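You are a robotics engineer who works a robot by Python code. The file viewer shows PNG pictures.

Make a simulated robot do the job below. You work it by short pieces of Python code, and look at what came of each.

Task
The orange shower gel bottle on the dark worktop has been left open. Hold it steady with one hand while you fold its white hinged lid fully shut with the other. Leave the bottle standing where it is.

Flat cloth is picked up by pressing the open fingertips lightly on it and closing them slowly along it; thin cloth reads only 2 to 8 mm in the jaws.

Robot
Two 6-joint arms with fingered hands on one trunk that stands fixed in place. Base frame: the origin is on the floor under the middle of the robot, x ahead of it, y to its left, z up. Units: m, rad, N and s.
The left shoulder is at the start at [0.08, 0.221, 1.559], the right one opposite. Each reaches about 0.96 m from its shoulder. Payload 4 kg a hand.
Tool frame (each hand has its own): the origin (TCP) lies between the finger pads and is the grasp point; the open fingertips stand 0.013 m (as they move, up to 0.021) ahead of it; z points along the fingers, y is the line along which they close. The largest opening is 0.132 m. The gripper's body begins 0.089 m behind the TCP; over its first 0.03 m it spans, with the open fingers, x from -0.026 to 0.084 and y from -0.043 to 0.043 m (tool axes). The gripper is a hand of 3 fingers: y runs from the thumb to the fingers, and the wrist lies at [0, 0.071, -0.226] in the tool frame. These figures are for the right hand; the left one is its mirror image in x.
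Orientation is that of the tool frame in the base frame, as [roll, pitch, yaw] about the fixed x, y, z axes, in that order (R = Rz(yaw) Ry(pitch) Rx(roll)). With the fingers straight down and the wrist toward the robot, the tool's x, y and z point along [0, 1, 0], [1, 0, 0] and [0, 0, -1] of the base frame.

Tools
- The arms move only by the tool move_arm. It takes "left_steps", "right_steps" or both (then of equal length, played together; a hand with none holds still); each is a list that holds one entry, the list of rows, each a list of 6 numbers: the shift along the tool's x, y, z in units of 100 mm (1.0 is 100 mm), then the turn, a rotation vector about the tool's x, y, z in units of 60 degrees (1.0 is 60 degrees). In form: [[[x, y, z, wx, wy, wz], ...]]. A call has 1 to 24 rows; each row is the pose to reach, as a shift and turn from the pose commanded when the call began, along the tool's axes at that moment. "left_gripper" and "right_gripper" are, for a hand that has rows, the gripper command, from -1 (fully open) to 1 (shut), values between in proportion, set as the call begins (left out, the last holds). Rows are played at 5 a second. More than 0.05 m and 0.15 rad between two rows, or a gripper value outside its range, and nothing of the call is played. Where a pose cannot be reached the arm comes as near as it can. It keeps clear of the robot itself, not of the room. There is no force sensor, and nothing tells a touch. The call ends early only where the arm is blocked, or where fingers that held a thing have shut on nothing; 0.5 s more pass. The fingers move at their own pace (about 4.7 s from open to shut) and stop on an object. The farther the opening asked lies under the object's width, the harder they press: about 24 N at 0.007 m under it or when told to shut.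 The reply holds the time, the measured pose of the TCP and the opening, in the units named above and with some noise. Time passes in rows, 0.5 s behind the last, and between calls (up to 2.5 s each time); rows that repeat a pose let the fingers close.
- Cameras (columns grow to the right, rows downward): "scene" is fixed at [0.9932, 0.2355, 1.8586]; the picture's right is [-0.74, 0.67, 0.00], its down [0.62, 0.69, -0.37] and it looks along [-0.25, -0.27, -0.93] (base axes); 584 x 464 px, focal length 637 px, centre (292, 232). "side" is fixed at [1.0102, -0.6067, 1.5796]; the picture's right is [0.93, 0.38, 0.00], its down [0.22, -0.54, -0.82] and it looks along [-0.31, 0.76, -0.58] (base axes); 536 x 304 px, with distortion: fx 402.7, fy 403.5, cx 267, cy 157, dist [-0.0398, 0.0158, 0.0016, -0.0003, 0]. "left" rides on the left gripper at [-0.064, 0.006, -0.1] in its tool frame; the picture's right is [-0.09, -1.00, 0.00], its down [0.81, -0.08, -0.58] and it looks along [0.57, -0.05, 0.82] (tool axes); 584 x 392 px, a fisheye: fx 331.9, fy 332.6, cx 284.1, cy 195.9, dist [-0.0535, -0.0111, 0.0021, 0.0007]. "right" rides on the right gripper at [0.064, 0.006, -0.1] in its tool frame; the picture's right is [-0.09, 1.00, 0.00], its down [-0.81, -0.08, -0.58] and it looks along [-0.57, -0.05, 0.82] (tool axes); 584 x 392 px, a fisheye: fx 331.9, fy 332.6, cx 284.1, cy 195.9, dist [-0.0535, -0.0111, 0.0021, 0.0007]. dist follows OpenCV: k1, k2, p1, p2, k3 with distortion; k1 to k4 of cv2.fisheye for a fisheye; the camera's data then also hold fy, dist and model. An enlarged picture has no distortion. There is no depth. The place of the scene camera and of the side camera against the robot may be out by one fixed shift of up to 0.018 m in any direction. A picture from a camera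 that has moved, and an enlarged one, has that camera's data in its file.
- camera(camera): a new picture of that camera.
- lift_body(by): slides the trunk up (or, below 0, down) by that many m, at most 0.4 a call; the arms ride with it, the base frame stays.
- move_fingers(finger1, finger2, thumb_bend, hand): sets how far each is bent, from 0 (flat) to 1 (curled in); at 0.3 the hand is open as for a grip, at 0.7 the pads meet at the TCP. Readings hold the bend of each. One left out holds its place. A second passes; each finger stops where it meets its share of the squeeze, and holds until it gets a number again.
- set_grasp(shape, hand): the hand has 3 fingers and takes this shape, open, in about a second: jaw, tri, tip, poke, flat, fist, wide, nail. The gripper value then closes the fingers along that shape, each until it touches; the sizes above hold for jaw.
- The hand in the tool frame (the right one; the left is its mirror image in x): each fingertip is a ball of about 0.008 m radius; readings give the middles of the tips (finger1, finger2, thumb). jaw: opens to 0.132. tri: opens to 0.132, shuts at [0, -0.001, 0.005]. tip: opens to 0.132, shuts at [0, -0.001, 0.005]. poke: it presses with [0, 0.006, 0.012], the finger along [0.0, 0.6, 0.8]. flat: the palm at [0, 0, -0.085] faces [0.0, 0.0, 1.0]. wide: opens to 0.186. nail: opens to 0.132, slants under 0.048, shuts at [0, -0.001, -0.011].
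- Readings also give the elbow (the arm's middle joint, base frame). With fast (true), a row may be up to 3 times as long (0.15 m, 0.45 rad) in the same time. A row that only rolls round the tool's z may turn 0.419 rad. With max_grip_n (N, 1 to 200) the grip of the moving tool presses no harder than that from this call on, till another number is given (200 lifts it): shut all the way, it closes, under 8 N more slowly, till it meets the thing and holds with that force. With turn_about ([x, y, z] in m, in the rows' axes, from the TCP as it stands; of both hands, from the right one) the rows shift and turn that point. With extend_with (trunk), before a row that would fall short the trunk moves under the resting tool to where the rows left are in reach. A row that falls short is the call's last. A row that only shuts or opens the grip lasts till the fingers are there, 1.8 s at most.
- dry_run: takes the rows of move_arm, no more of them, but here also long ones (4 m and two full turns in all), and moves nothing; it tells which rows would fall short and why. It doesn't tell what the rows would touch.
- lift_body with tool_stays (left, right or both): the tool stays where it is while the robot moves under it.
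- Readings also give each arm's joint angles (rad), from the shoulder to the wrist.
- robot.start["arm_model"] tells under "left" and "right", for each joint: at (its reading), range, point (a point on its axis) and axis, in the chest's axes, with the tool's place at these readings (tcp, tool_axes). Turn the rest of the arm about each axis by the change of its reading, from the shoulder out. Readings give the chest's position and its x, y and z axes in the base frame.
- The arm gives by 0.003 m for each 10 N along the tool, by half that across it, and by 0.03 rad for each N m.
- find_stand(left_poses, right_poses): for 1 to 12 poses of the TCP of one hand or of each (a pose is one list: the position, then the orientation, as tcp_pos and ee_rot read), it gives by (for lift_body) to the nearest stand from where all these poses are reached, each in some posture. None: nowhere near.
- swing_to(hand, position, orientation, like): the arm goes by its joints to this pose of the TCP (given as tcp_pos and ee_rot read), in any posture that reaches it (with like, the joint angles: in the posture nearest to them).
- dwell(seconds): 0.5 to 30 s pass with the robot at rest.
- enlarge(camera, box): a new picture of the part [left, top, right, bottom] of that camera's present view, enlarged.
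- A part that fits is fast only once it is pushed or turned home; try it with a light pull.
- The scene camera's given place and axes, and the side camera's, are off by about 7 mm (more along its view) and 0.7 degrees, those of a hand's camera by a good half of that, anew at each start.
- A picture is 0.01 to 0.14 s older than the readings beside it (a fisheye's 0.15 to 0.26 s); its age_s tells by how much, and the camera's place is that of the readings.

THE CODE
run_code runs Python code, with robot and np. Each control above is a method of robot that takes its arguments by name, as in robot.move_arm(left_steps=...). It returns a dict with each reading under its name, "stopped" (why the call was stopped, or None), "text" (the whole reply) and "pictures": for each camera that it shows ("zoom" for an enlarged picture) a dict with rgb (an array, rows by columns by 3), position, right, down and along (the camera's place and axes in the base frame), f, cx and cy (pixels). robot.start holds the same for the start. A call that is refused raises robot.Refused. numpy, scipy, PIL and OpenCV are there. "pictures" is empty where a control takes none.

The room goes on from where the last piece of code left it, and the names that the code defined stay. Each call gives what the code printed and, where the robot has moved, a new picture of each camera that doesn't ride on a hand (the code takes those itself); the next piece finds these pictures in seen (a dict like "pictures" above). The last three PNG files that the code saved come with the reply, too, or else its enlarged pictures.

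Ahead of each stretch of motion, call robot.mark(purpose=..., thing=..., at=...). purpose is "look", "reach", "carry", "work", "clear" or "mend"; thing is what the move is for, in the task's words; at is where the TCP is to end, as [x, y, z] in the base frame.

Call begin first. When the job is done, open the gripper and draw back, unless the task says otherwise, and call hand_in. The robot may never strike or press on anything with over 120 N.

Request:
begin()

```text
The code runs in /workdir/runs/start0.
clock: 0.0
left_tcp_pos: [0.6005, 0.2216, 0.9421]
left_ee_rot: [-3.141, -0.001, 1.57]
left_gripper_width: 0.1318
left_shape: jaw
left_bend: [0.3, 0.3, 0.3]
left_fingertips: [[-0.0115, 0.0743, 0.0048], [0.012, 0.0737, 0.0042], [0.0002, -0.0753, 0.0043]]
left_joint angles: [0.0, 0.679, 0.0, 0.642, 0.0, -2.018, 0.0]
left_elbow: [0.3426, 0.2195, 1.2907]
right_tcp_pos: [0.6002, -0.2205, 0.9422]
right_ee_rot: [-3.14, 0.0, 1.572]
right_gripper_width: 0.132
right_shape: jaw
right_bend: [0.3, 0.3, 0.3]
right_fingertips: [[0.0121, 0.0736, 0.0058], [-0.012, 0.074, 0.0049], [-0.0009, -0.075, 0.0047]]
right_joint angles: [0.0, 0.679, 0.0, 0.646, 0.0, -2.019, 0.0]
right_elbow: [0.3409, -0.2212, 1.2919]
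trunk travel left (down, up): [-0.812, 0.028]
chest position: [0.0057, -0.0002, 1.5586]
chest axes: [[1.0, 0.0, -0.0036], [0.0, 1.0, 0.0], [0.0036, 0.0, 1.0]]
at 0 s; pictures: scene, side
```

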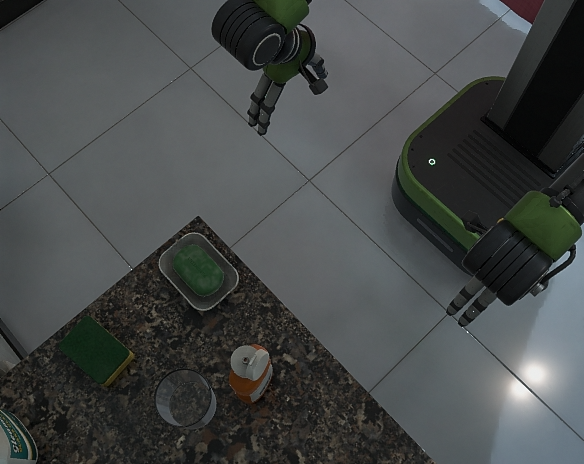

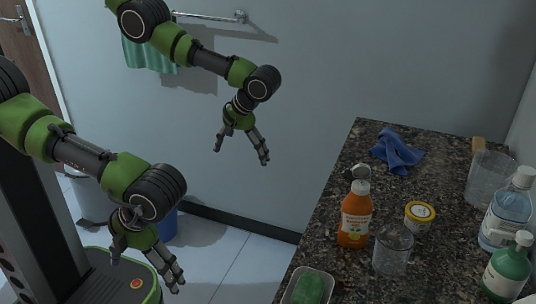

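```python
from PIL import Image
import json
print(robot.start.keys())
for k,p in robot.start['pictures'].items():
    print(k,{a:(b if a!='rgb' else b.shape) for a,b in p.items()})
print(robot.start['arm_model'])
z1=robot.enlarge(camera='scene',box=[205,325,295,415])
z2=robot.enlarge(camera='side',box=[310,155,410,255])
for z in (z1,z2):
    p=z['pictures']['zoom'];print({a:(b if a!='rgb' else b.shape) for a,b in p.items()})
```

```text
dict_keys(['stopped', 'text', 'clock', 'left_tcp_pos', 'left_ee_rot', 'left_gripper_width', 'left_shape', 'left_bend', 'left_fingertips', 'left_joint angles', 'left_elbow', 'right_tcp_pos', 'right_ee_rot', 'right_gripper_width', 'right_shape', 'right_bend', 'right_fingertips', 'right_joint angles', 'right_elbow', 'trunk travel left (down, up)', 'chest position', 'chest axes', 'pictures', 'arm_model'])
scene {'position': array([0.9932, 0.2355, 1.8586]), 'right': array([-0.7404,  0.6722,  0.    ]), 'down': array([ 0.6246,  0.688 , -0.3695]), 'along': array([-0.2484, -0.2736, -0.9292]), 'f': 637.4, 'cx': 292.0, 'cy': 232.0, 'age_s': 0.08, 'rgb': (464, 584, 3)}
right {'position': array([ 0.6054, -0.1576,  1.0416]), 'right': array([ 9.959e-01, -9.050e-02, -7.000e-04]), 'down': array([-0.0736, -0.814 ,  0.5762]), 'along': array([-0.0527, -0.5738, -0.8174]), 'f': 331.9, 'cx': 284.1, 'cy': 195.9, 'fy': 332.6, 'dist': array([-0.0535, -0.0111,  0.0021,  0.0007]), 'model': 'fisheye', 'age_s': 0.183, 'rgb': (392, 584, 3)}
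left {'position': array([0.6059, 0.1573, 1.0421]), 'right': array([-0.9956, -0.0935,  0.0019]), 'down': array([-0.0753,  0.8139,  0.576 ]), 'along': array([-0.0554,  0.5733, -0.8174]), 'f': 331.9, 'cx': 284.1, 'cy': 195.9, 'fy': 332.6, 'dist': array([-0.0535, -0.0111,  0.0021,  0.0007]), 'model': 'fisheye', 'age_s': 0.243, 'rgb': (392, 584, 3)}
side {'position': array([ 1.0102, -0.6067,  1.5796]), 'right': array([0.9264, 0.3766, 0.    ]), 'down': array([ 0.2177, -0.5354, -0.8161]), 'along': array([-0.3073,  0.756 , -0.5779]), 'f': 402.7, 'cx': 267.0, 'cy': 157.0, 'fy': 403.5, 'dist': array([-0.0398,  0.0158,  0.0016, -0.0003,  0.    ]), 'model': 'radial', 'age_s': 0.094, 'rgb': (304, 536, 3)}
{'left': {'at': [0.0, 0.67858, 0.0, 0.64298, 0.00017, -2.01743, 0.00017], 'range': [[-1.8675, 1.8675], [-1.15192, 2.16421], [0.0, 0.0], [0.03491, 2.56563], [-2.86234, 2.86234], [-2.00713, 2.00713], [-3.00197, 3.00197]], 'point': [[0.074, 0.2208, 0.104], [0.0744, 0.2208, 0.0004], [0.1453, 0.2208, -0.0869], [0.3403, 0.2208, -0.2667], [0.4372, 0.2208, -0.3301], [0.6628, 0.2209, -0.3866], [0.6182, 0.2209, -0.4405]], 'axis': [[-0.0036, 0.0, 1.0], [0.0, -1.0, 0.0], [0.0, 0.0, 0.0], [0.0, -1.0, 0.0], [-0.97, 0.0, 0.243], [0.0001, -1.0, 0.0001], [0.6382, 0.0001, 0.7699]], 'slides': [False, False, False, False, False, False, False], 'tcp': [0.5935, 0.2208, -0.6127], 'tool_axes': [[-0.0002, 1.0, 0.0], [1.0, 0.0002, 0.006], [0.006, 0.0, -1.0]]}, 'right': {'at': [0.0, 0.67806, 0.0, 0.64595, 0.0, -2.01987, 0.0], 'range': [[-1.8675, 1.8675], [-1.15192, 2.16421], [0.0, 0.0], [0.03491, 2.56563], [-2.86234, 2.86234], [-2.00713, 2.00713], [-3.00197, 3.00197]], 'point': [[0.074, -0.2208, 0.104], [0.0744, -0.2208, 0.0004], [0.1453, -0.2208, -0.0869], [0.3401, -0.2208, -0.2669], [0.4372, -0.2208, -0.3301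], [0.6629, -0.2208, -0.3861], [0.6183, -0.2208, -0.44]], 'axis': [[0.0036, 0.0, -1.0], [0.0, -1.0, 0.0], [0.0, 0.0, 0.0], [0.0, -1.0, 0.0], [0.9706, 0.0, -0.2408], [0.0, -1.0, 0.0], [-0.6383, 0.0, -0.7698]], 'slides': [False, False, False, False, False, False, False], 'tcp': [0.5935, -0.2208, -0.6121], 'tool_axes': [[0.0, 1.0, 0.0], [1.0, 0.0, 0.0058], [0.0058, 0.0, -1.0]]}}
{'position': array([0.9932, 0.2355, 1.8586]), 'right': array([-0.7404,  0.6722,  0.    ]), 'down': array([ 0.6246,  0.688 , -0.3695]), 'along': array([-0.2484, -0.2736, -0.9292]), 'f': 3286.2, 'cx': 508.5, 'cy': -479.5, 'age_s': 0.08, 'rgb': (464, 584, 3)}
{'position': array([ 1.0102, -0.6067,  1.5796]), 'right': array([0.9264, 0.3766, 0.    ]), 'down': array([ 0.2177, -0.5354, -0.8161]), 'along': array([-0.3073,  0.756 , -0.5779]), 'f': 1228.1, 'cx': -17.2, 'cy': 6.3, 'age_s': 0.094, 'rgb': (306, 536, 3)}
at 0 s; pictures: 002_zoom.png, 003_zoom.png
```

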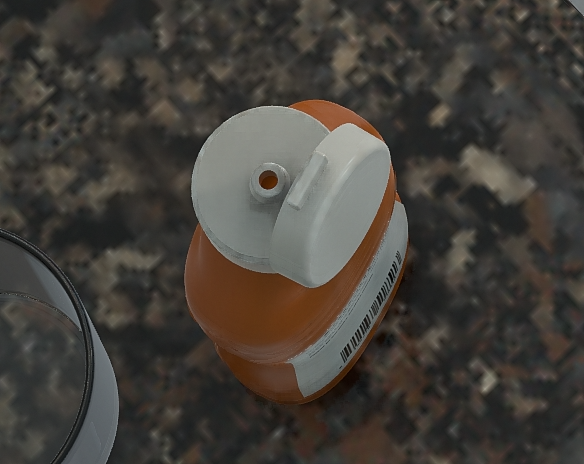

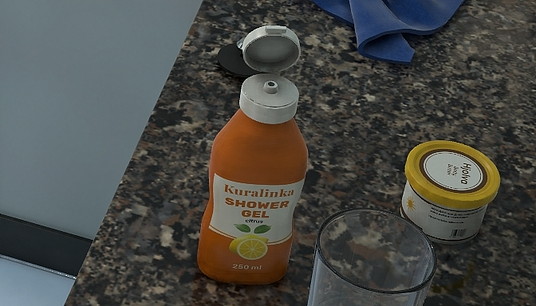

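```python
zs=robot.enlarge(camera='scene',box=[220,335,280,385])['pictures']['zoom']
zd=robot.enlarge(camera='side',box=[335,158,385,202])['pictures']['zoom']
for p in (zs,zd):
    print({a:(b if a!='rgb' else b.shape) for a,b in p.items()})
Image.fromarray(zs['rgb']).resize((1168,928),Image.LANCZOS).save('a.png')
Image.fromarray(zd['rgb']).resize((zd['rgb'].shape[1]*2,zd['rgb'].shape[0]*2),Image.LANCZOS).save('b.png')
Image.fromarray(np.vstack([robot.start['pictures']['left']['rgb'],robot.start['pictures']['right']['rgb']])).save('c.png')
```

```text
{'position': array([0.9932, 0.2355, 1.8586]), 'right': array([-0.7404,  0.6722,  0.    ]), 'down': array([ 0.6246,  0.688 , -0.3695]), 'along': array([-0.2484, -0.2736, -0.9292]), 'f': 5915.2, 'cx': 681.8, 'cy': -955.8, 'age_s': 0.08, 'rgb': (464, 584, 3)}
{'position': array([ 1.0102, -0.6067,  1.5796]), 'right': array([0.9264, 0.3766, 0.    ]), 'down': array([ 0.2177, -0.5354, -0.8161]), 'along': array([-0.3073,  0.756 , -0.5779]), 'f': 2797.7, 'cx': -380.2, 'cy': -6.5, 'age_s': 0.094, 'rgb': (306, 536, 3)}
at 0 s; pictures: a.png, b.png, c.png
```

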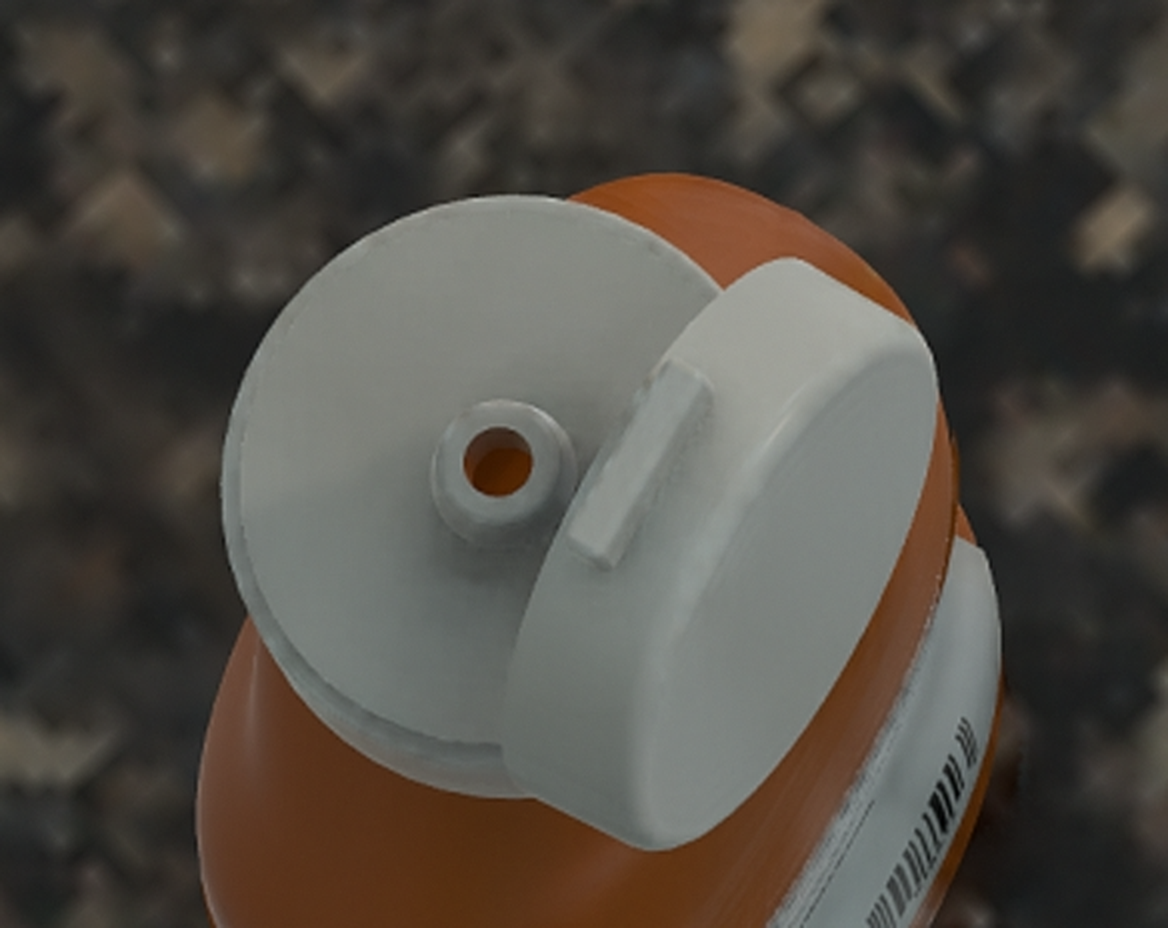

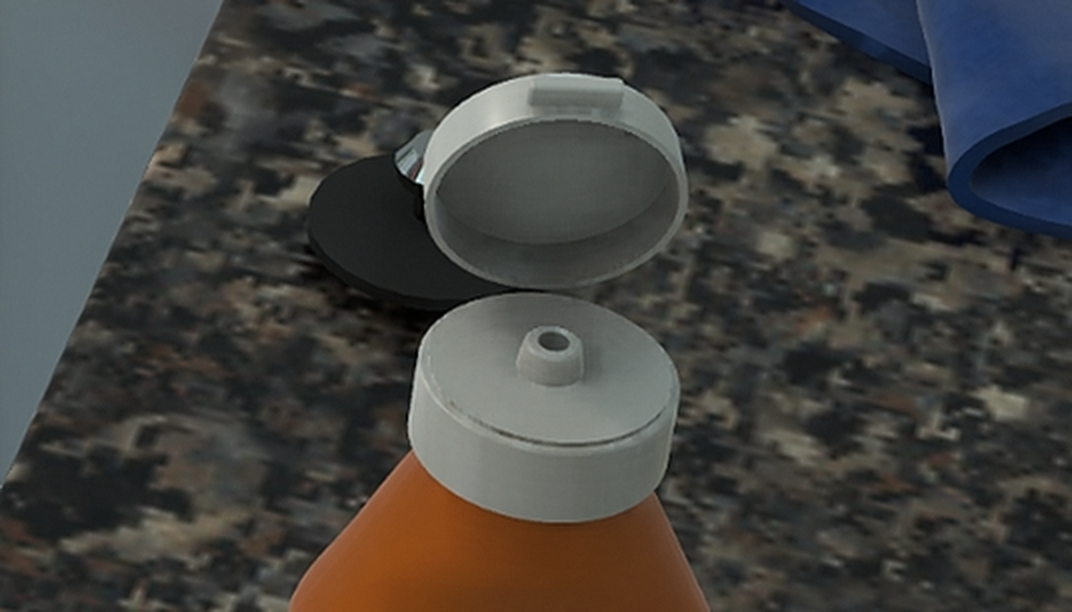

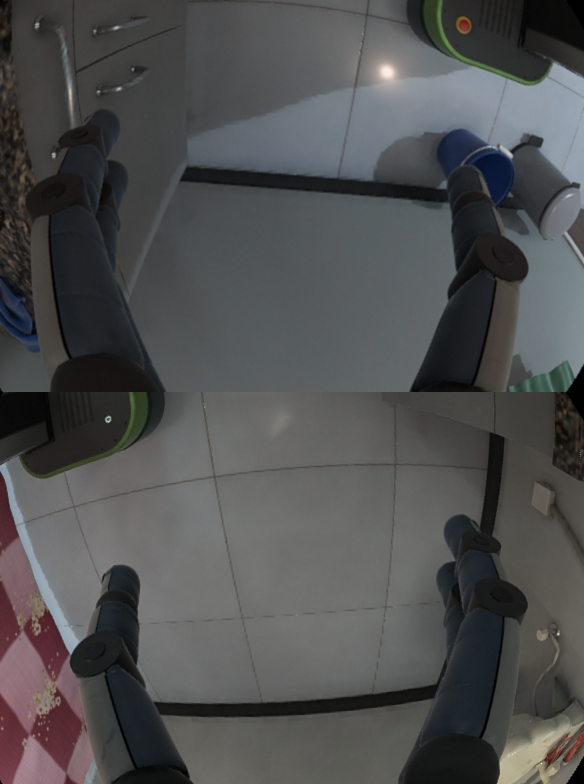

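```python
import cv2
from scipy.spatial.transform import Rotation as Rot
from scipy.optimize import least_squares
np.set_printoptions(precision=4,suppress=True,linewidth=150)
def ray(p,u,v):
    K=np.array([[p['f'],0,p['cx']],[0,p.get('fy',p['f']),p['cy']],[0,0,1.]])
    if 'dist' in p:
        pt=np.array([[[u,v]]],float)
        if p['model']=='fisheye': x,y=cv2.fisheye.undistortPoints(pt,K,np.array(p['dist'],float))[0,0]
        else: x,y=cv2.undistortPoints(pt,K,np.array(p['dist'],float))[0,0]
    else: x,y=(u-K[0,2])/K[0,0],(v-K[1,2])/K[1,1]
    d=x*np.array(p['right'])+y*np.array(p['down'])+np.array(p['along'])
    return np.array(p['position']),d/np.linalg.norm(d)
def proj(p,X):
    X=np.atleast_2d(X)-np.array(p['position'])
    C=X@np.array([p['right'],p['down'],p['along']]).T
    K=np.array([[p['f'],0,p['cx']],[0,p.get('fy',p['f']),p['cy']],[0,0,1.]])
    if 'dist' in p:
        if p['model']=='fisheye': return cv2.fisheye.projectPoints(C[None].astype(float),np.zeros(3),np.zeros(3),K,np.array(p['dist'],float))[0][0]
        return cv2.projectPoints(C.astype(float),np.zeros(3),np.zeros(3),K,np.array(p['dist'],float))[0][:,0]
    return C[:,:2]/C[:,2:]*[K[0,0],K[1,1]]+K[:2,2]
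def tri(*rs):
    A=sum(np.eye(3)-np.outer(d,d) for o,d in rs);b=sum((np.eye(3)-np.outer(d,d))@o for o,d in rs)
    X=np.linalg.solve(A,b)
    return X,[(o+d*np.dot(X-o,d)-X) for o,d in rs]
def onz(p,u,v,z):
    o,d=ray(p,u,v);return o+d*(z-o[2])/d[2]
S0=robot.start['pictures']['scene'];D0=robot.start['pictures']['side']
print('spout',tri(ray(zs,497/2,461/2),ray(zd,551/2,340/2)))
print('tab +x end',tri(ray(zs,592/2,551/2),ray(zd,622/2,85/2)))
print('tab -x end',tri(ray(zs,690/2,372/2),ray(zd,533/2,82/2)))
# fingertips
st=robot.start
def pose(r,h): return np.array(r[h+'_tcp_pos']),Rot.from_euler('xyz',r[h+'_ee_rot']).as_matrix()
for h in('left','right'):
    P,R=pose(st,h);T=P+np.array(st[h+'_fingertips'])@R.T
    print(h,T,proj(S0,T),proj(D0,T))
e1=robot.enlarge(camera='side',box=[200,115,285,175])['pictures']['zoom']
e2=robot.enlarge(camera='scene',box=[435,265,515,335])['pictures']['zoom']
e3=robot.enlarge(camera='scene',box=[225,75,305,145])['pictures']['zoom']
e4=robot.enlarge(camera='side',box=[95,235,200,304])['pictures']['zoom']
def draw(p,pts,col=(255,0,0),r=None,im=None):
    im=p['rgb'].copy() if im is None else im
    for X in np.atleast_2d(pts):
        u=proj(p,X)[0]
        if not np.all(np.abs(u)<1e4): continue
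        rr=1 if r is None else int(round(r*p['f']/np.dot(X-p['position'],p['along'])))
        cv2.circle(im,(int(round(u[0])),int(round(u[1]))),abs(rr),col,1)
    return im
def tips(r,h):
    P,R=pose(r,h);return P+np.array(r[h+'_fingertips'])@R.T
Image.fromarray(np.hstack([draw(e1,tips(st,'left'),r=.008),draw(e4,tips(st,'right'),r=.008)])).save('a.png')
Image.fromarray(np.hstack([draw(e2,tips(st,'left'),r=.008),draw(e3,tips(st,'right'),r=.008)])).save('b.png')
```

```text
spout (array([0.941 , 0.0853, 1.0424]), [array([-0.0039, -0.0001,  0.0003]), array([ 0.0039,  0.0001, -0.0003])])
tab +x end (array([0.9432, 0.101 , 1.0807]), [array([-0.0041, -0.0001,  0.0003]), array([ 0.0041,  0.0001, -0.0003])])
tab -x end (array([0.9307, 0.0965, 1.0809]), [array([-0.0041, -0.0002,  0.0004]), array([ 0.0041,  0.0002, -0.0004])])
left [[0.6748 0.21   0.9372]
 [0.6742 0.2335 0.9379]
 [0.5252 0.2219 0.9378]] [[439.9145 315.9204]
 [452.0584 327.1501]
 [512.4119 257.1702]] [[265.842  162.1455]
 [268.8777 157.2561]
 [218.8036 148.0522]]
right [[ 0.6738 -0.2083  0.9363]
 [ 0.6742 -0.2324  0.9372]
 [ 0.5252 -0.2215  0.9376]] [[254.7435 133.1422]
 [245.0408 123.6915]
 [314.8469  77.2059]] [[183.4845 280.5307]
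 [176.8707 290.0326]
 [116.9456 261.9318]]
at 0 s; pictures: a.png, b.png
```

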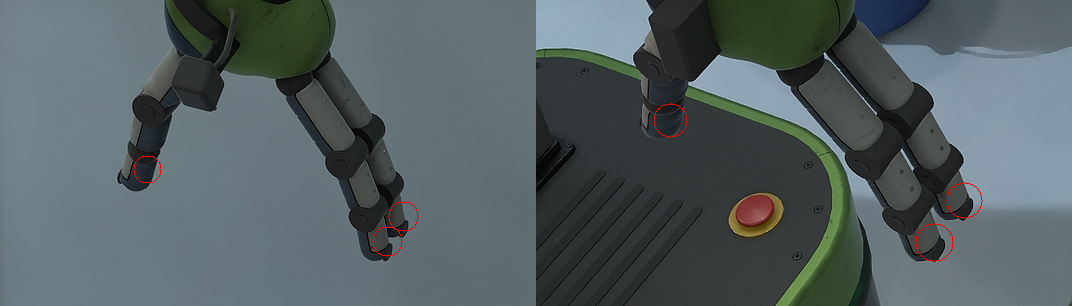

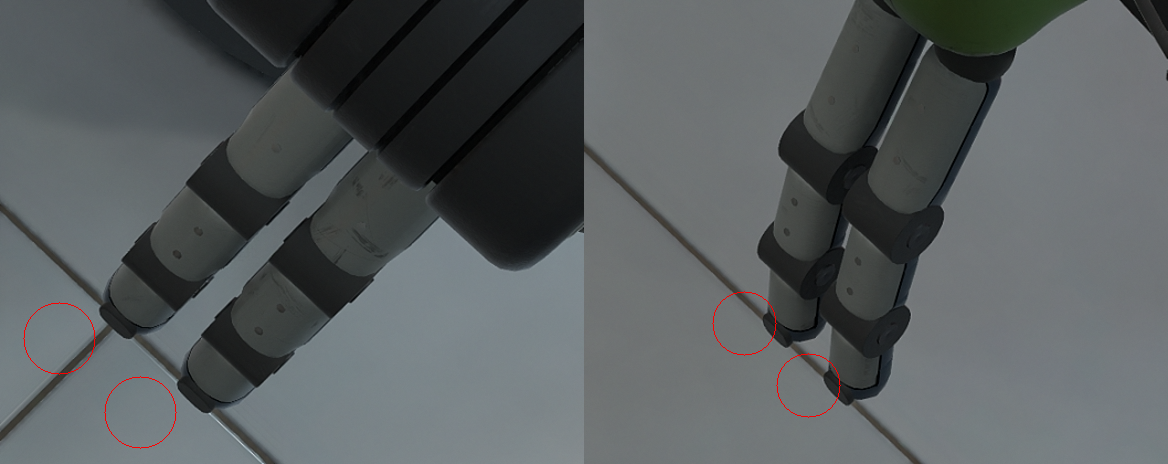

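```python
def up(im,s=2): return np.array(Image.fromarray(im).resize((im.shape[1]*s,im.shape[0]*s),Image.LANCZOS))
def gam(im,g=0.65): return (255*(im/255.)**g).astype(np.uint8)
Image.fromarray(np.vstack([up(gam(e1['rgb'])),up(gam(e4['rgb']))])).save('a.png')
w1=robot.enlarge(camera='scene',box=[120,205,330,440])['pictures']['zoom']
w2=robot.enlarge(camera='side',box=[270,160,450,304])['pictures']['zoom']
Image.fromarray(up(gam(w1['rgb']))).save('b.png')
Image.fromarray(up(gam(w2['rgb']))).save('c.png')
```

```text
at 0 s; pictures: a.png, b.png, c.png
```

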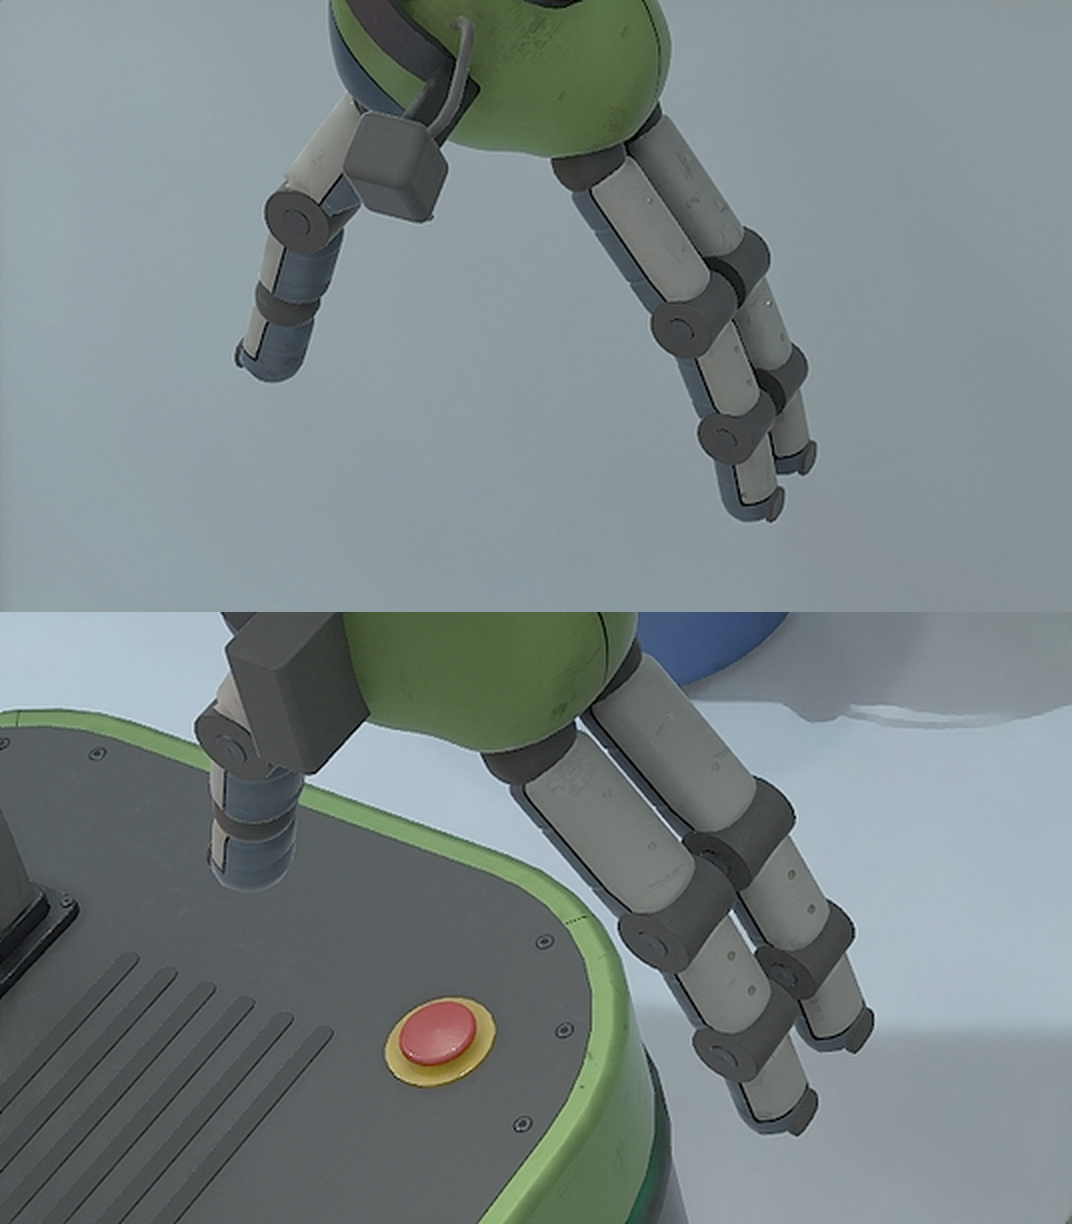

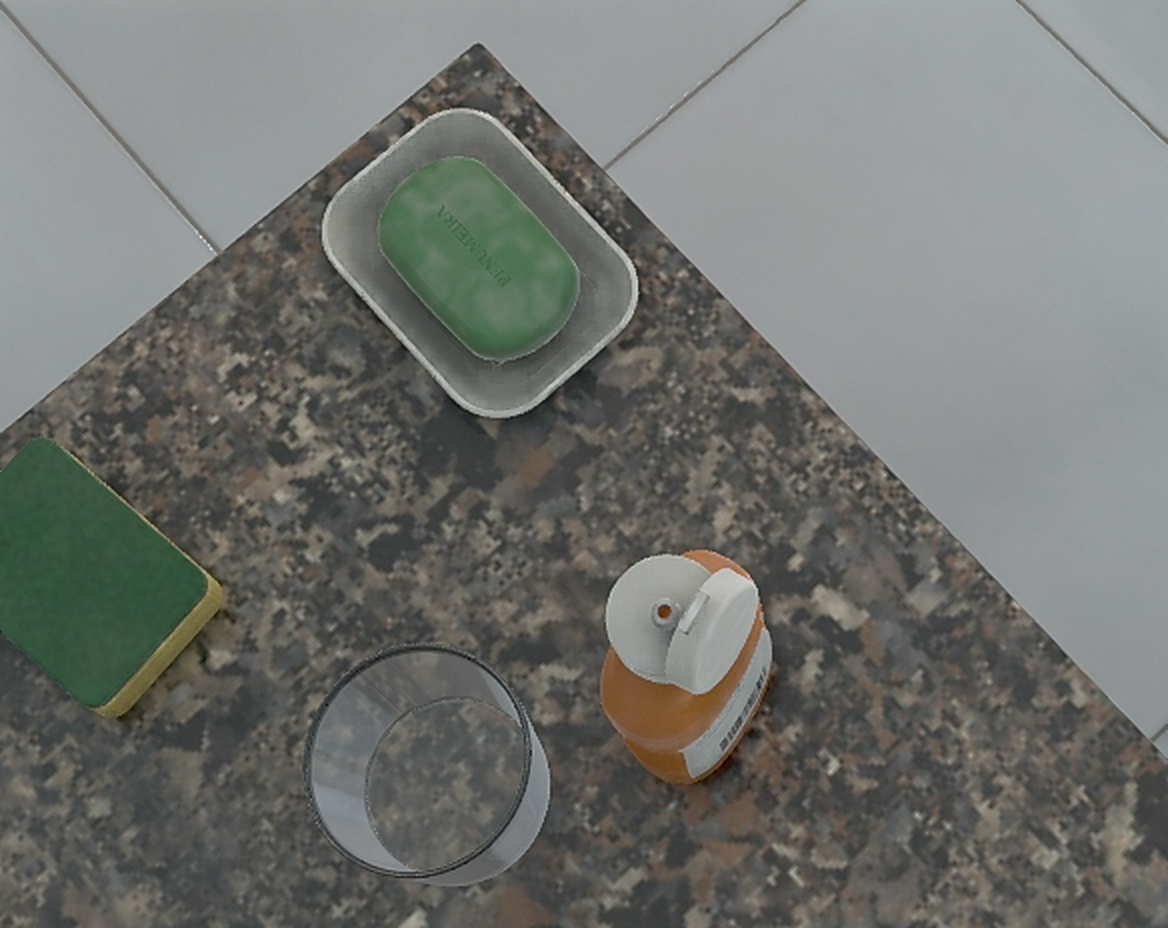

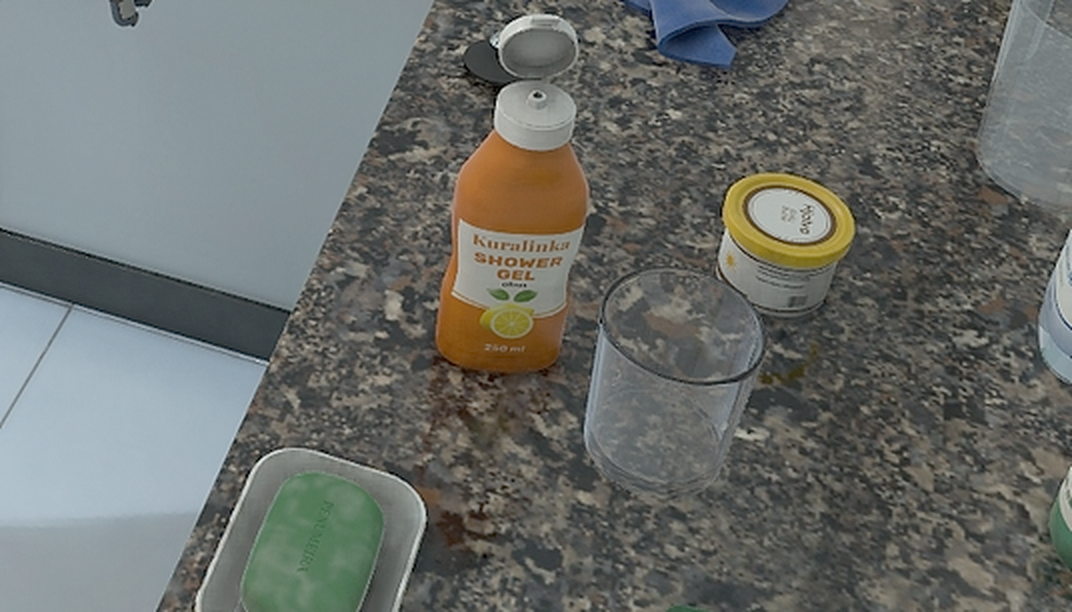

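```python
TL=tips(st,'left');TR=tips(st,'right')
known=[('side',e1,TL[2],(275/2,353/2)),('side',e1,TL[0],(748/2,491/2)),('side',e1,TL[1],(783/2,445/2)),
('side',e4,TR[2],(252/2,(852-612)/2)),('side',e4,TR[0],(830/2,(1016-612)/2)),('side',e4,TR[1],(772/2,(1097-612)/2)),
('scene',e2,TL[0],(139,298)),('scene',e2,TL[1],(219,372)),('scene',e3,TR[1],(211,311)),('scene',e3,TR[0],(274,368))]
shared={'spout':[('scene',zs,(497/2,461/2)),('side',zd,(551/2,340/2))],
'tabp':[('scene',zs,(592/2,551/2)),('side',zd,(622/2,85/2))],
'tabm':[('scene',zs,(690/2,372/2)),('side',zd,(533/2,82/2))],
'soapP':[('scene',w1,(504/2,281/2)),('side',w2,(327/2,504/2))],
'soapA':[('scene',w1,(443/2,211/2)),('side',w2,(301/2,569/2))],
'glasstop':[('scene',w1,(418/2,761/2)),('side',w2,(682/2,325/2))],
}
def corr(p,t,w):
    q=dict(p);Rm=Rot.from_rotvec(w).as_matrix()
    q['position']=np.array(p['position'])+t
    for k in('right','down','along'): q[k]=Rm@np.array(p[k])
    return q
def cc(name,p,x):
    i={'scene':3,'side':9}[name]
    return corr(p,x[:3]+x[i:i+3],x[i+3:i+6])
names=list(shared)
def res(x):
    r=[x[:3]/0.01,x[3:6]/0.005,x[6:9]/0.008,x[9:12]/0.005,x[12:15]/0.008]
    for n,p,X,uv in known:
        o,d=ray(cc(n,p,x),*uv);r.append(np.cross(X-o,d)/0.0012)
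    for j,k in enumerate(names):
        X=x[15+3*j:18+3*j]
        for n,p,uv in shared[k]:
            o,d=ray(cc(n,p,x),*uv);r.append(np.cross(X-o,d)/0.0006)
    return np.concatenate(r)
x0=np.concatenate([np.zeros(15)]+[tri(*[ray(p,*uv) for n,p,uv in shared[k]])[0] for k in names])
sol=least_squares(res,x0);xc=sol.x
cov=np.linalg.inv(sol.jac.T@sol.jac)
print(sol.cost,xc[:15])
for j,k in enumerate(names): print(k,xc[15+3*j:18+3*j],np.sqrt(np.diag(cov))[15+3*j:18+3*j])
W1=cc('scene',w1,xc);W2=cc('side',w2,xc)
# worktop height by texture correlation
def ortho(p,z,xr=(0.88,1.1),yr=(-0.06,0.2),s=0.001):
    xs=np.arange(*xr,s);ys=np.arange(*yr,s);X,Y=np.meshgrid(xs,ys)
    uv=proj(p,np.c_[X.ravel(),Y.ravel(),np.full(X.size,z)]).astype(np.float32)
    return cv2.remap(p['rgb'],uv[:,0].reshape(X.shape),uv[:,1].reshape(X.shape),cv2.INTER_LINEAR)
def hp(im):
    g=cv2.cvtColor(im,cv2.COLOR_RGB2GRAY).astype(np.float32);return np.clip(cv2.GaussianBlur(g,(0,0),1)-cv2.GaussianBlur(g,(0,0),5),-15,15)
sc=[(np.corrcoef(hp(ortho(W1,z)).ravel(),hp(ortho(W2,z)).ravel())[0,1],z) for z in np.arange(0.82,0.92,0.001)]
print(sorted(sc)[-3:]);zt=max(sc)[1]
print('edge',onz(W1,478/2,42/2,zt),onz(W1,1160/2,750/2,zt),onz(W2,430/2,5/2,zt))
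Image.fromarray(up(np.hstack([ortho(W1,zt),ortho(W2,zt)]))).save('a.png')
```

```text
4.596439929313801 [ 0.0094 -0.0031  0.0007  0.0026 -0.001  -0.0019 -0.0063 -0.0067 -0.0127 -0.0002  0.0002  0.002   0.0036  0.0026  0.0005]
spout [0.9532 0.0785 1.052 ] [0.0011 0.0014 0.0022]
tabp [0.9553 0.0942 1.0898] [0.0012 0.0015 0.0022]
tabm [0.9429 0.0899 1.0898] [0.0012 0.0015 0.0022]
soapP [ 0.9043 -0.0891  0.9103] [0.0009 0.0009 0.0018]
soapA [ 0.9035 -0.1283  0.9098] [0.001  0.0009 0.0019]
glasstop [1.0445 0.0416 0.9609] [0.0011 0.0013 0.0024]
[(np.float64(0.307185641968493), np.float64(0.873)), (np.float64(0.38451468467321376), np.float64(0.871)), (np.float64(0.38940228360936796), np.float64(0.872))]
edge [ 0.8397 -0.1914  0.872 ] [0.8382 0.2134 0.872 ] [0.8386 0.3861 0.872 ]
at 0 s; pictures: a.png
```

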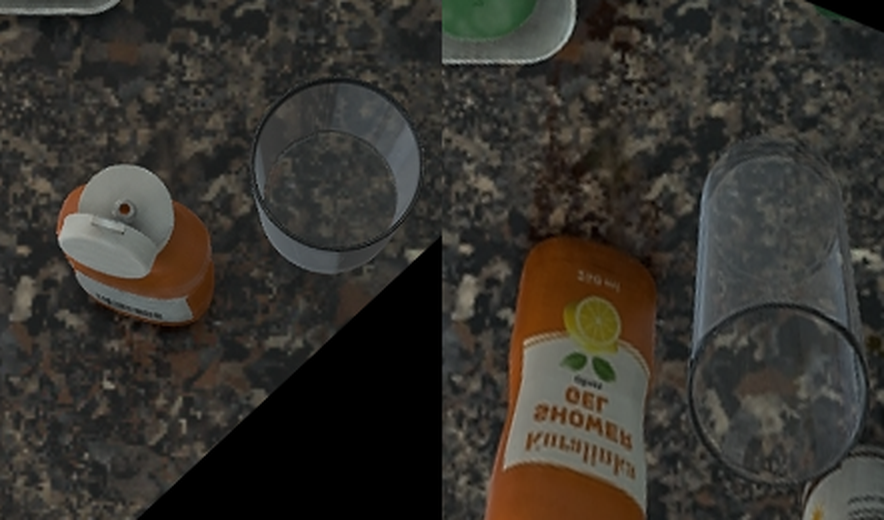

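```python
ZS=cc('scene',zs,xc);ZD=cc('side',zd,xc)
tt=np.linspace(0,2*np.pi,721)
def axes(yaw): return np.array([np.cos(yaw),np.sin(yaw),0]),np.array([np.sin(yaw),-np.cos(yaw),0]),np.array([0,0,1.])
def model(m,ang=None):
    cx,cy,zdk,Rd,Rl,yaw,a0,hl,ho,hz=m
    a0=a0 if ang is None else ang
    a,f,u=axes(yaw);C=np.array([cx,cy,zdk])
    H=C-f*ho+u*hz
    fl=f*np.cos(a0)+u*np.sin(a0);n=-f*np.sin(a0)+u*np.cos(a0)
    circ=lambda c,r,e1,e2:c+r*(np.outer(np.cos(tt),e1)+np.outer(np.sin(tt),e2))
    return dict(deck=circ(C,Rd,a,f),rim=circ(H+fl*ho,Rl,a,fl),top=circ(H+fl*ho+n*hl,Rl-0.0005,a,fl),H=H[None])
obs=[(ZS,'deck',[(243,500),(260,590),(330,685),(420,735),(490,743),(515,199),(330,275),(660,243)]),
(ZD,'deck',[(420,350),(450,403),(550,441),(640,422),(673,385),(550,293)]),
(ZD,'rim',[(424,205),(470,138),(560,114),(650,137),(688,195),(640,263),(545,288),(460,262)]),
(ZS,'rim',[(503,740),(515,650),(560,520),(610,430),(680,335),(720,293),(780,258)]),
(ZS,'top',[(660,848),(645,760),(665,640),(720,510),(800,400),(870,345),(915,335),(938,420),(900,560),(830,690),(760,780)]),
(ZD,'top',[(560,71),(480,88),(440,120),(660,105)])]
def r2(m):
    M=model(m);r=[]
    for p,k,pts in obs:
        uv=proj(p,M[k])*2
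        for q in pts:
            d=np.linalg.norm(uv[:-1]-q,axis=1);i=d.argmin();t=uv[i+1]-uv[i];t/=np.linalg.norm(t);e=q-uv[i]
            r.append((t[0]*e[1]-t[1]*e[0])/(2*p['f'])*0.85*1000)
    return np.array(r)
s2=least_squares(r2,[.953,.0785,1.046,.018,.019,np.radians(20),np.radians(90),.011,.02,0],x_scale=[.001]*5+[.05,.05]+[.001]*3,diff_step=None)
m=s2.x;print(m,np.degrees(m[5:7]),np.abs(s2.fun).max())
def poly(im,p,X,col=(255,0,0),s=1):
    uv=proj(p,X)*s;cv2.polylines(im,[np.round(uv*16).astype(np.int32)],False,col,1,cv2.LINE_AA,4);return im
a,f,u=axes(m[5]);C=m[:3]
def ell(z,A,B,n=2.5):
    return np.array([C[0],C[1],z])+A*np.outer(np.sign(np.cos(tt))*np.abs(np.cos(tt))**(2/n),a)+B*np.outer(np.sign(np.sin(tt))*np.abs(np.sin(tt))**(2/n),f)
for nm,p in(('a',cc('scene',z1['pictures']['zoom'],xc)),('b',cc('side',z2['pictures']['zoom'],xc))):
    im=up(gam(p['rgb']))
    for k,X in model(m).items(): poly(im,p,X,s=2)
    poly(im,p,ell(0.885,.037,.022),(0,255,0),2);poly(im,p,ell(0.95,.034,.021),(0,255,255),2);poly(im,p,ell(0.99,.035,.022),(0,0,255),2)
    Image.fromarray(im).save(nm+'.png')
```

```text
[0.9529 0.0788 1.047  0.0186 0.0193 0.2999 1.3882 0.0096 0.0172 0.0034] [17.1852 79.5388] 1.0020495426096716
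at 0 s; pictures: a.png, b.png
```

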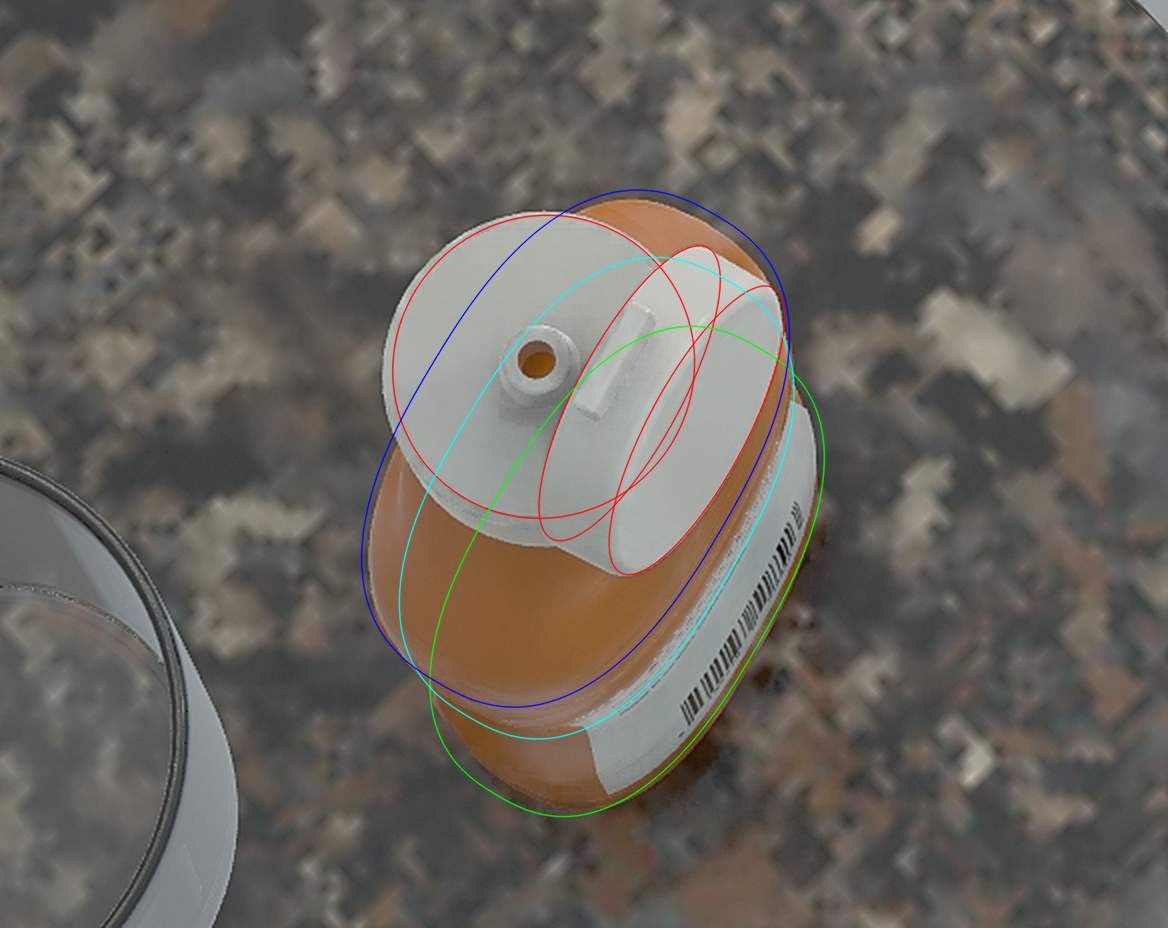

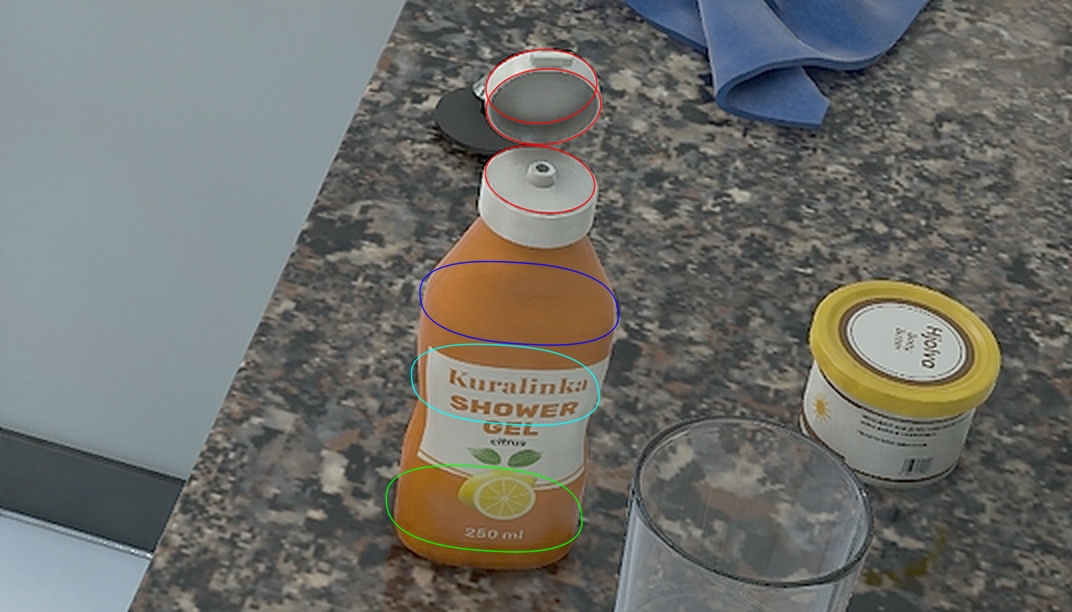

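```python
AM=robot.start['arm_model'];ch0=np.array(st['chest position']);CA=np.array(st['chest axes']).T
def fk(h,q,chest):
    M=AM[h];Rm=np.eye(3);t=np.zeros(3);pts=[]
    for i in range(7):
        ax=np.array(M['axis'][i]);p=np.array(M['point'][i]);pts.append(chest+CA@(Rm@p+t))
        if np.linalg.norm(ax)<.5: continue
        Ri=Rot.from_rotvec(ax/np.linalg.norm(ax)*(q[i]-M['at'][i])).as_matrix()
        t=Rm@(p-Ri@p)+t;Rm=Rm@Ri
    return chest+CA@(Rm@np.array(M['tcp'])+t),CA@Rm@np.array(M['tool_axes']).T,np.array(pts)
def ik(h,P,R,q0,chest):
    idx=[0,1,3,4,5,6];rg=np.array(AM[h]['range'])[idx]
    def fr(x):
        q=np.zeros(7);q[idx]=x;p,r,_=fk(h,q,chest)
        return np.r_[p-P,0.2*Rot.from_matrix(r@R.T).as_rotvec()]
    s=least_squares(fr,np.clip(np.array(q0)[idx],rg[:,0]+1e-4,rg[:,1]-1e-4),bounds=(rg[:,0],rg[:,1]))
    q=np.zeros(7);q[idx]=s.x;return q,np.linalg.norm(s.fun)
def Rhold(head,pitch):
    head,pitch=np.radians([head,pitch]);a_,f_,u_=axes(head)
    z=a_*np.cos(pitch)-u_*np.sin(pitch);y=f_;return np.c_[np.cross(y,z),y,z]
def Rpoke(head,pitch,roll=0):
    head,pitch=np.radians([head,pitch]);a_,f_,u_=axes(head)
    z=a_*np.cos(pitch)-u_*np.sin(pitch);x=f_;return np.c_[x,np.cross(z,x),z]@Rot.from_euler('z',roll,degrees=True).as_matrix()
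eul=lambda R:Rot.from_matrix(R).as_euler('xyz')
ch1=ch0-[0,0,.4]
for pitch in(5,10,15,20):
    RR=Rhold(17,pitch);PR=np.array([C[0],C[1],0.95])-RR[:,2]*0.012
    print(pitch,PR,ik('right',PR,RR,[0,1,1,1,-1,0.5,0],ch1),robot.find_stand(right_poses=[list(PR)+list(eul(RR))])['text'][:200])
for hd,pt,rl in((-30,45,0),(-35,42,0),(-40,40,0),(-30,45,15),(-30,45,-15)):
    RL=Rpoke(hd,pt,rl);PL=C+f*0.008+u*0.005-RL@[0,.006,.012]
    print(hd,pt,rl,'finger',RL@[0,.6,.8],'turn',np.degrees(Rot.from_matrix(pose(st,'left')[1].T@RL).as_rotvec()),ik('left',PL,RL,[0,1,0,1,-.7,-.7,-2],ch1),robot.find_stand(left_poses=[list(PL)+list(eul(RL))])['text'][:200])
```

```text
5 [0.9414 0.0753 0.951 ] (array([-0.2396,  1.0515,  0.    ,  0.5283,  1.4642, -0.7603,  0.1398]), np.float64(8.97631864202434e-10)) by: None
10 [0.9416 0.0753 0.9521] (array([-0.2398,  1.0606,  0.    ,  0.57  ,  1.3197, -0.7849,  0.3344]), np.float64(2.863622142445343e-08)) by: None
15 [0.9418 0.0754 0.9531] (array([-0.2402,  1.0889,  0.    ,  0.5719,  1.2065, -0.8205,  0.4899]), np.float64(1.6383127128215846e-09)) by: None
20 [0.9421 0.0755 0.9541] (array([-0.2406,  1.1365,  0.    ,  0.5331, -2.0191,  0.8586, -2.5334]), np.float64(2.4855873298110957e-13)) by: None
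-30 45 0 finger [ 0.1225 -0.0707 -0.9899] turn [  15.5785  -58.0724 -140.0287] (array([-0.1797,  1.1323,  0.    ,  0.9466, -0.0335, -0.5681, -3.002 ]), np.float64(0.07920980776467819)) by: None
-35 42 0 finger [ 0.1581 -0.1107 -0.9812] turn [  18.8756  -59.8364 -134.2308] (array([-0.1752,  1.0881,  0.    ,  1.0024, -0.0003, -0.5238, -3.002 ]), np.float64(0.0942928481071089)) by: None
-40 40 0 finger [ 0.174  -0.146  -0.9739] turn [  21.9071  -60.1864 -128.9092] (array([-0.171 ,  1.0603,  0.    ,  1.0378,  0.0341, -0.4966, -3.002 ]), np.float64(0.1096744423481206)) by: None
-30 45 15 finger [ 0.2126  0.0565 -0.9755] turn [   7.4278  -56.2936 -126.4936] (array([-0.2281,  1.1356,  0.    ,  0.865 , -0.2357, -0.4168, -3.002 ]), np.float64(0.1216427651330884)) by: None
-30 45 -15 finger [ 0.0573 -0.2124 -0.9755] turn [  24.5648  -59.256  -153.3279] (array([-0.1356,  1.1572,  0.    ,  0.9241,  0.108 , -0.6219, -3.002 ]), np.float64(0.034754156745482434)) by: None
at 0 s; pictures: scene, side
```

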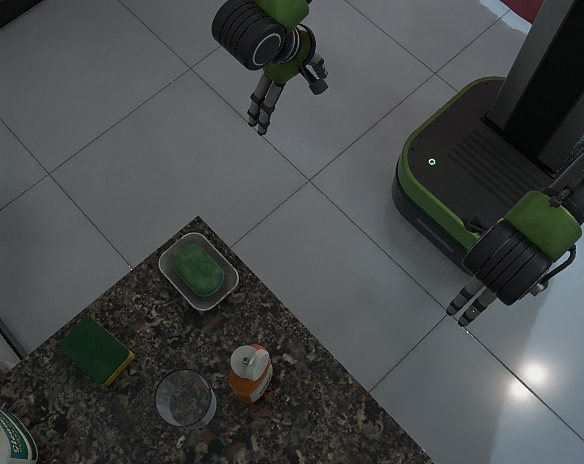

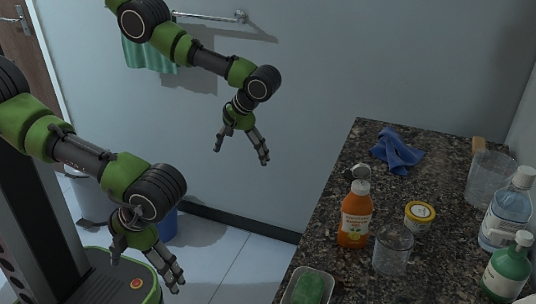

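```python
RR=Rhold(17,10)
for x in(0.7,0.8,0.85,0.9,0.92,0.93,0.94):
    PR=np.array([x,0.0753-(0.9416-x)*.305,0.952])
    r=robot.find_stand(right_poses=[[float(v) for v in list(PR)+list(eul(RR))]]);print(x,{k:v for k,v in r.items() if k!='pictures'})
def rel(P0,R0,P,R):
    return [float(v) for v in np.r_[R0.T@(P-P0)/0.1,Rot.from_matrix(R0.T@R).as_rotvec()/np.radians(60)]]
P0,R0=pose(st,'right')
print(robot.dry_run(right_steps=[[rel(P0,R0,PR,RR)]])['text'])
print(robot.dry_run(right_steps=[[rel(P0,R0,np.array([.7,0,1.0]),RR)]])['text'])
```

```text
0.7 {'stopped': None, 'text': 'by: -0.2', 'by': -0.2}
0.8 {'stopped': None, 'text': 'by: -0.4', 'by': -0.4}
0.85 {'stopped': None, 'text': 'by: -0.5', 'by': -0.5}
0.9 {'stopped': None, 'text': 'by: -0.5', 'by': -0.5}
0.92 {'stopped': None, 'text': 'by: -0.5', 'by': -0.5}
0.93 {'stopped': None, 'text': 'by: -0.5', 'by': -0.5}
0.94 {'stopped': None, 'text': 'by: None', 'by': None}
right hand would fall short: row 1 (row 1: the arm is stretched; short by 0.362 m and 1.449 rad; the last pose is in reach with the trunk moved by -0.35 m; with extend_with the robot looks for a place from which the rows are in reach)
right fingertips at the last pose, as now bent (base frame): [[0.967, 0.005, 0.965], [0.963, 0.004, 0.941], [0.92, 0.147, 0.953]]
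every row is in reach
right fingertips at the last pose, as now bent (base frame): [[0.727, -0.069, 1.013], [0.723, -0.07, 0.989], [0.68, 0.072, 1.001]]
at 0 s; pictures: scene, side
```

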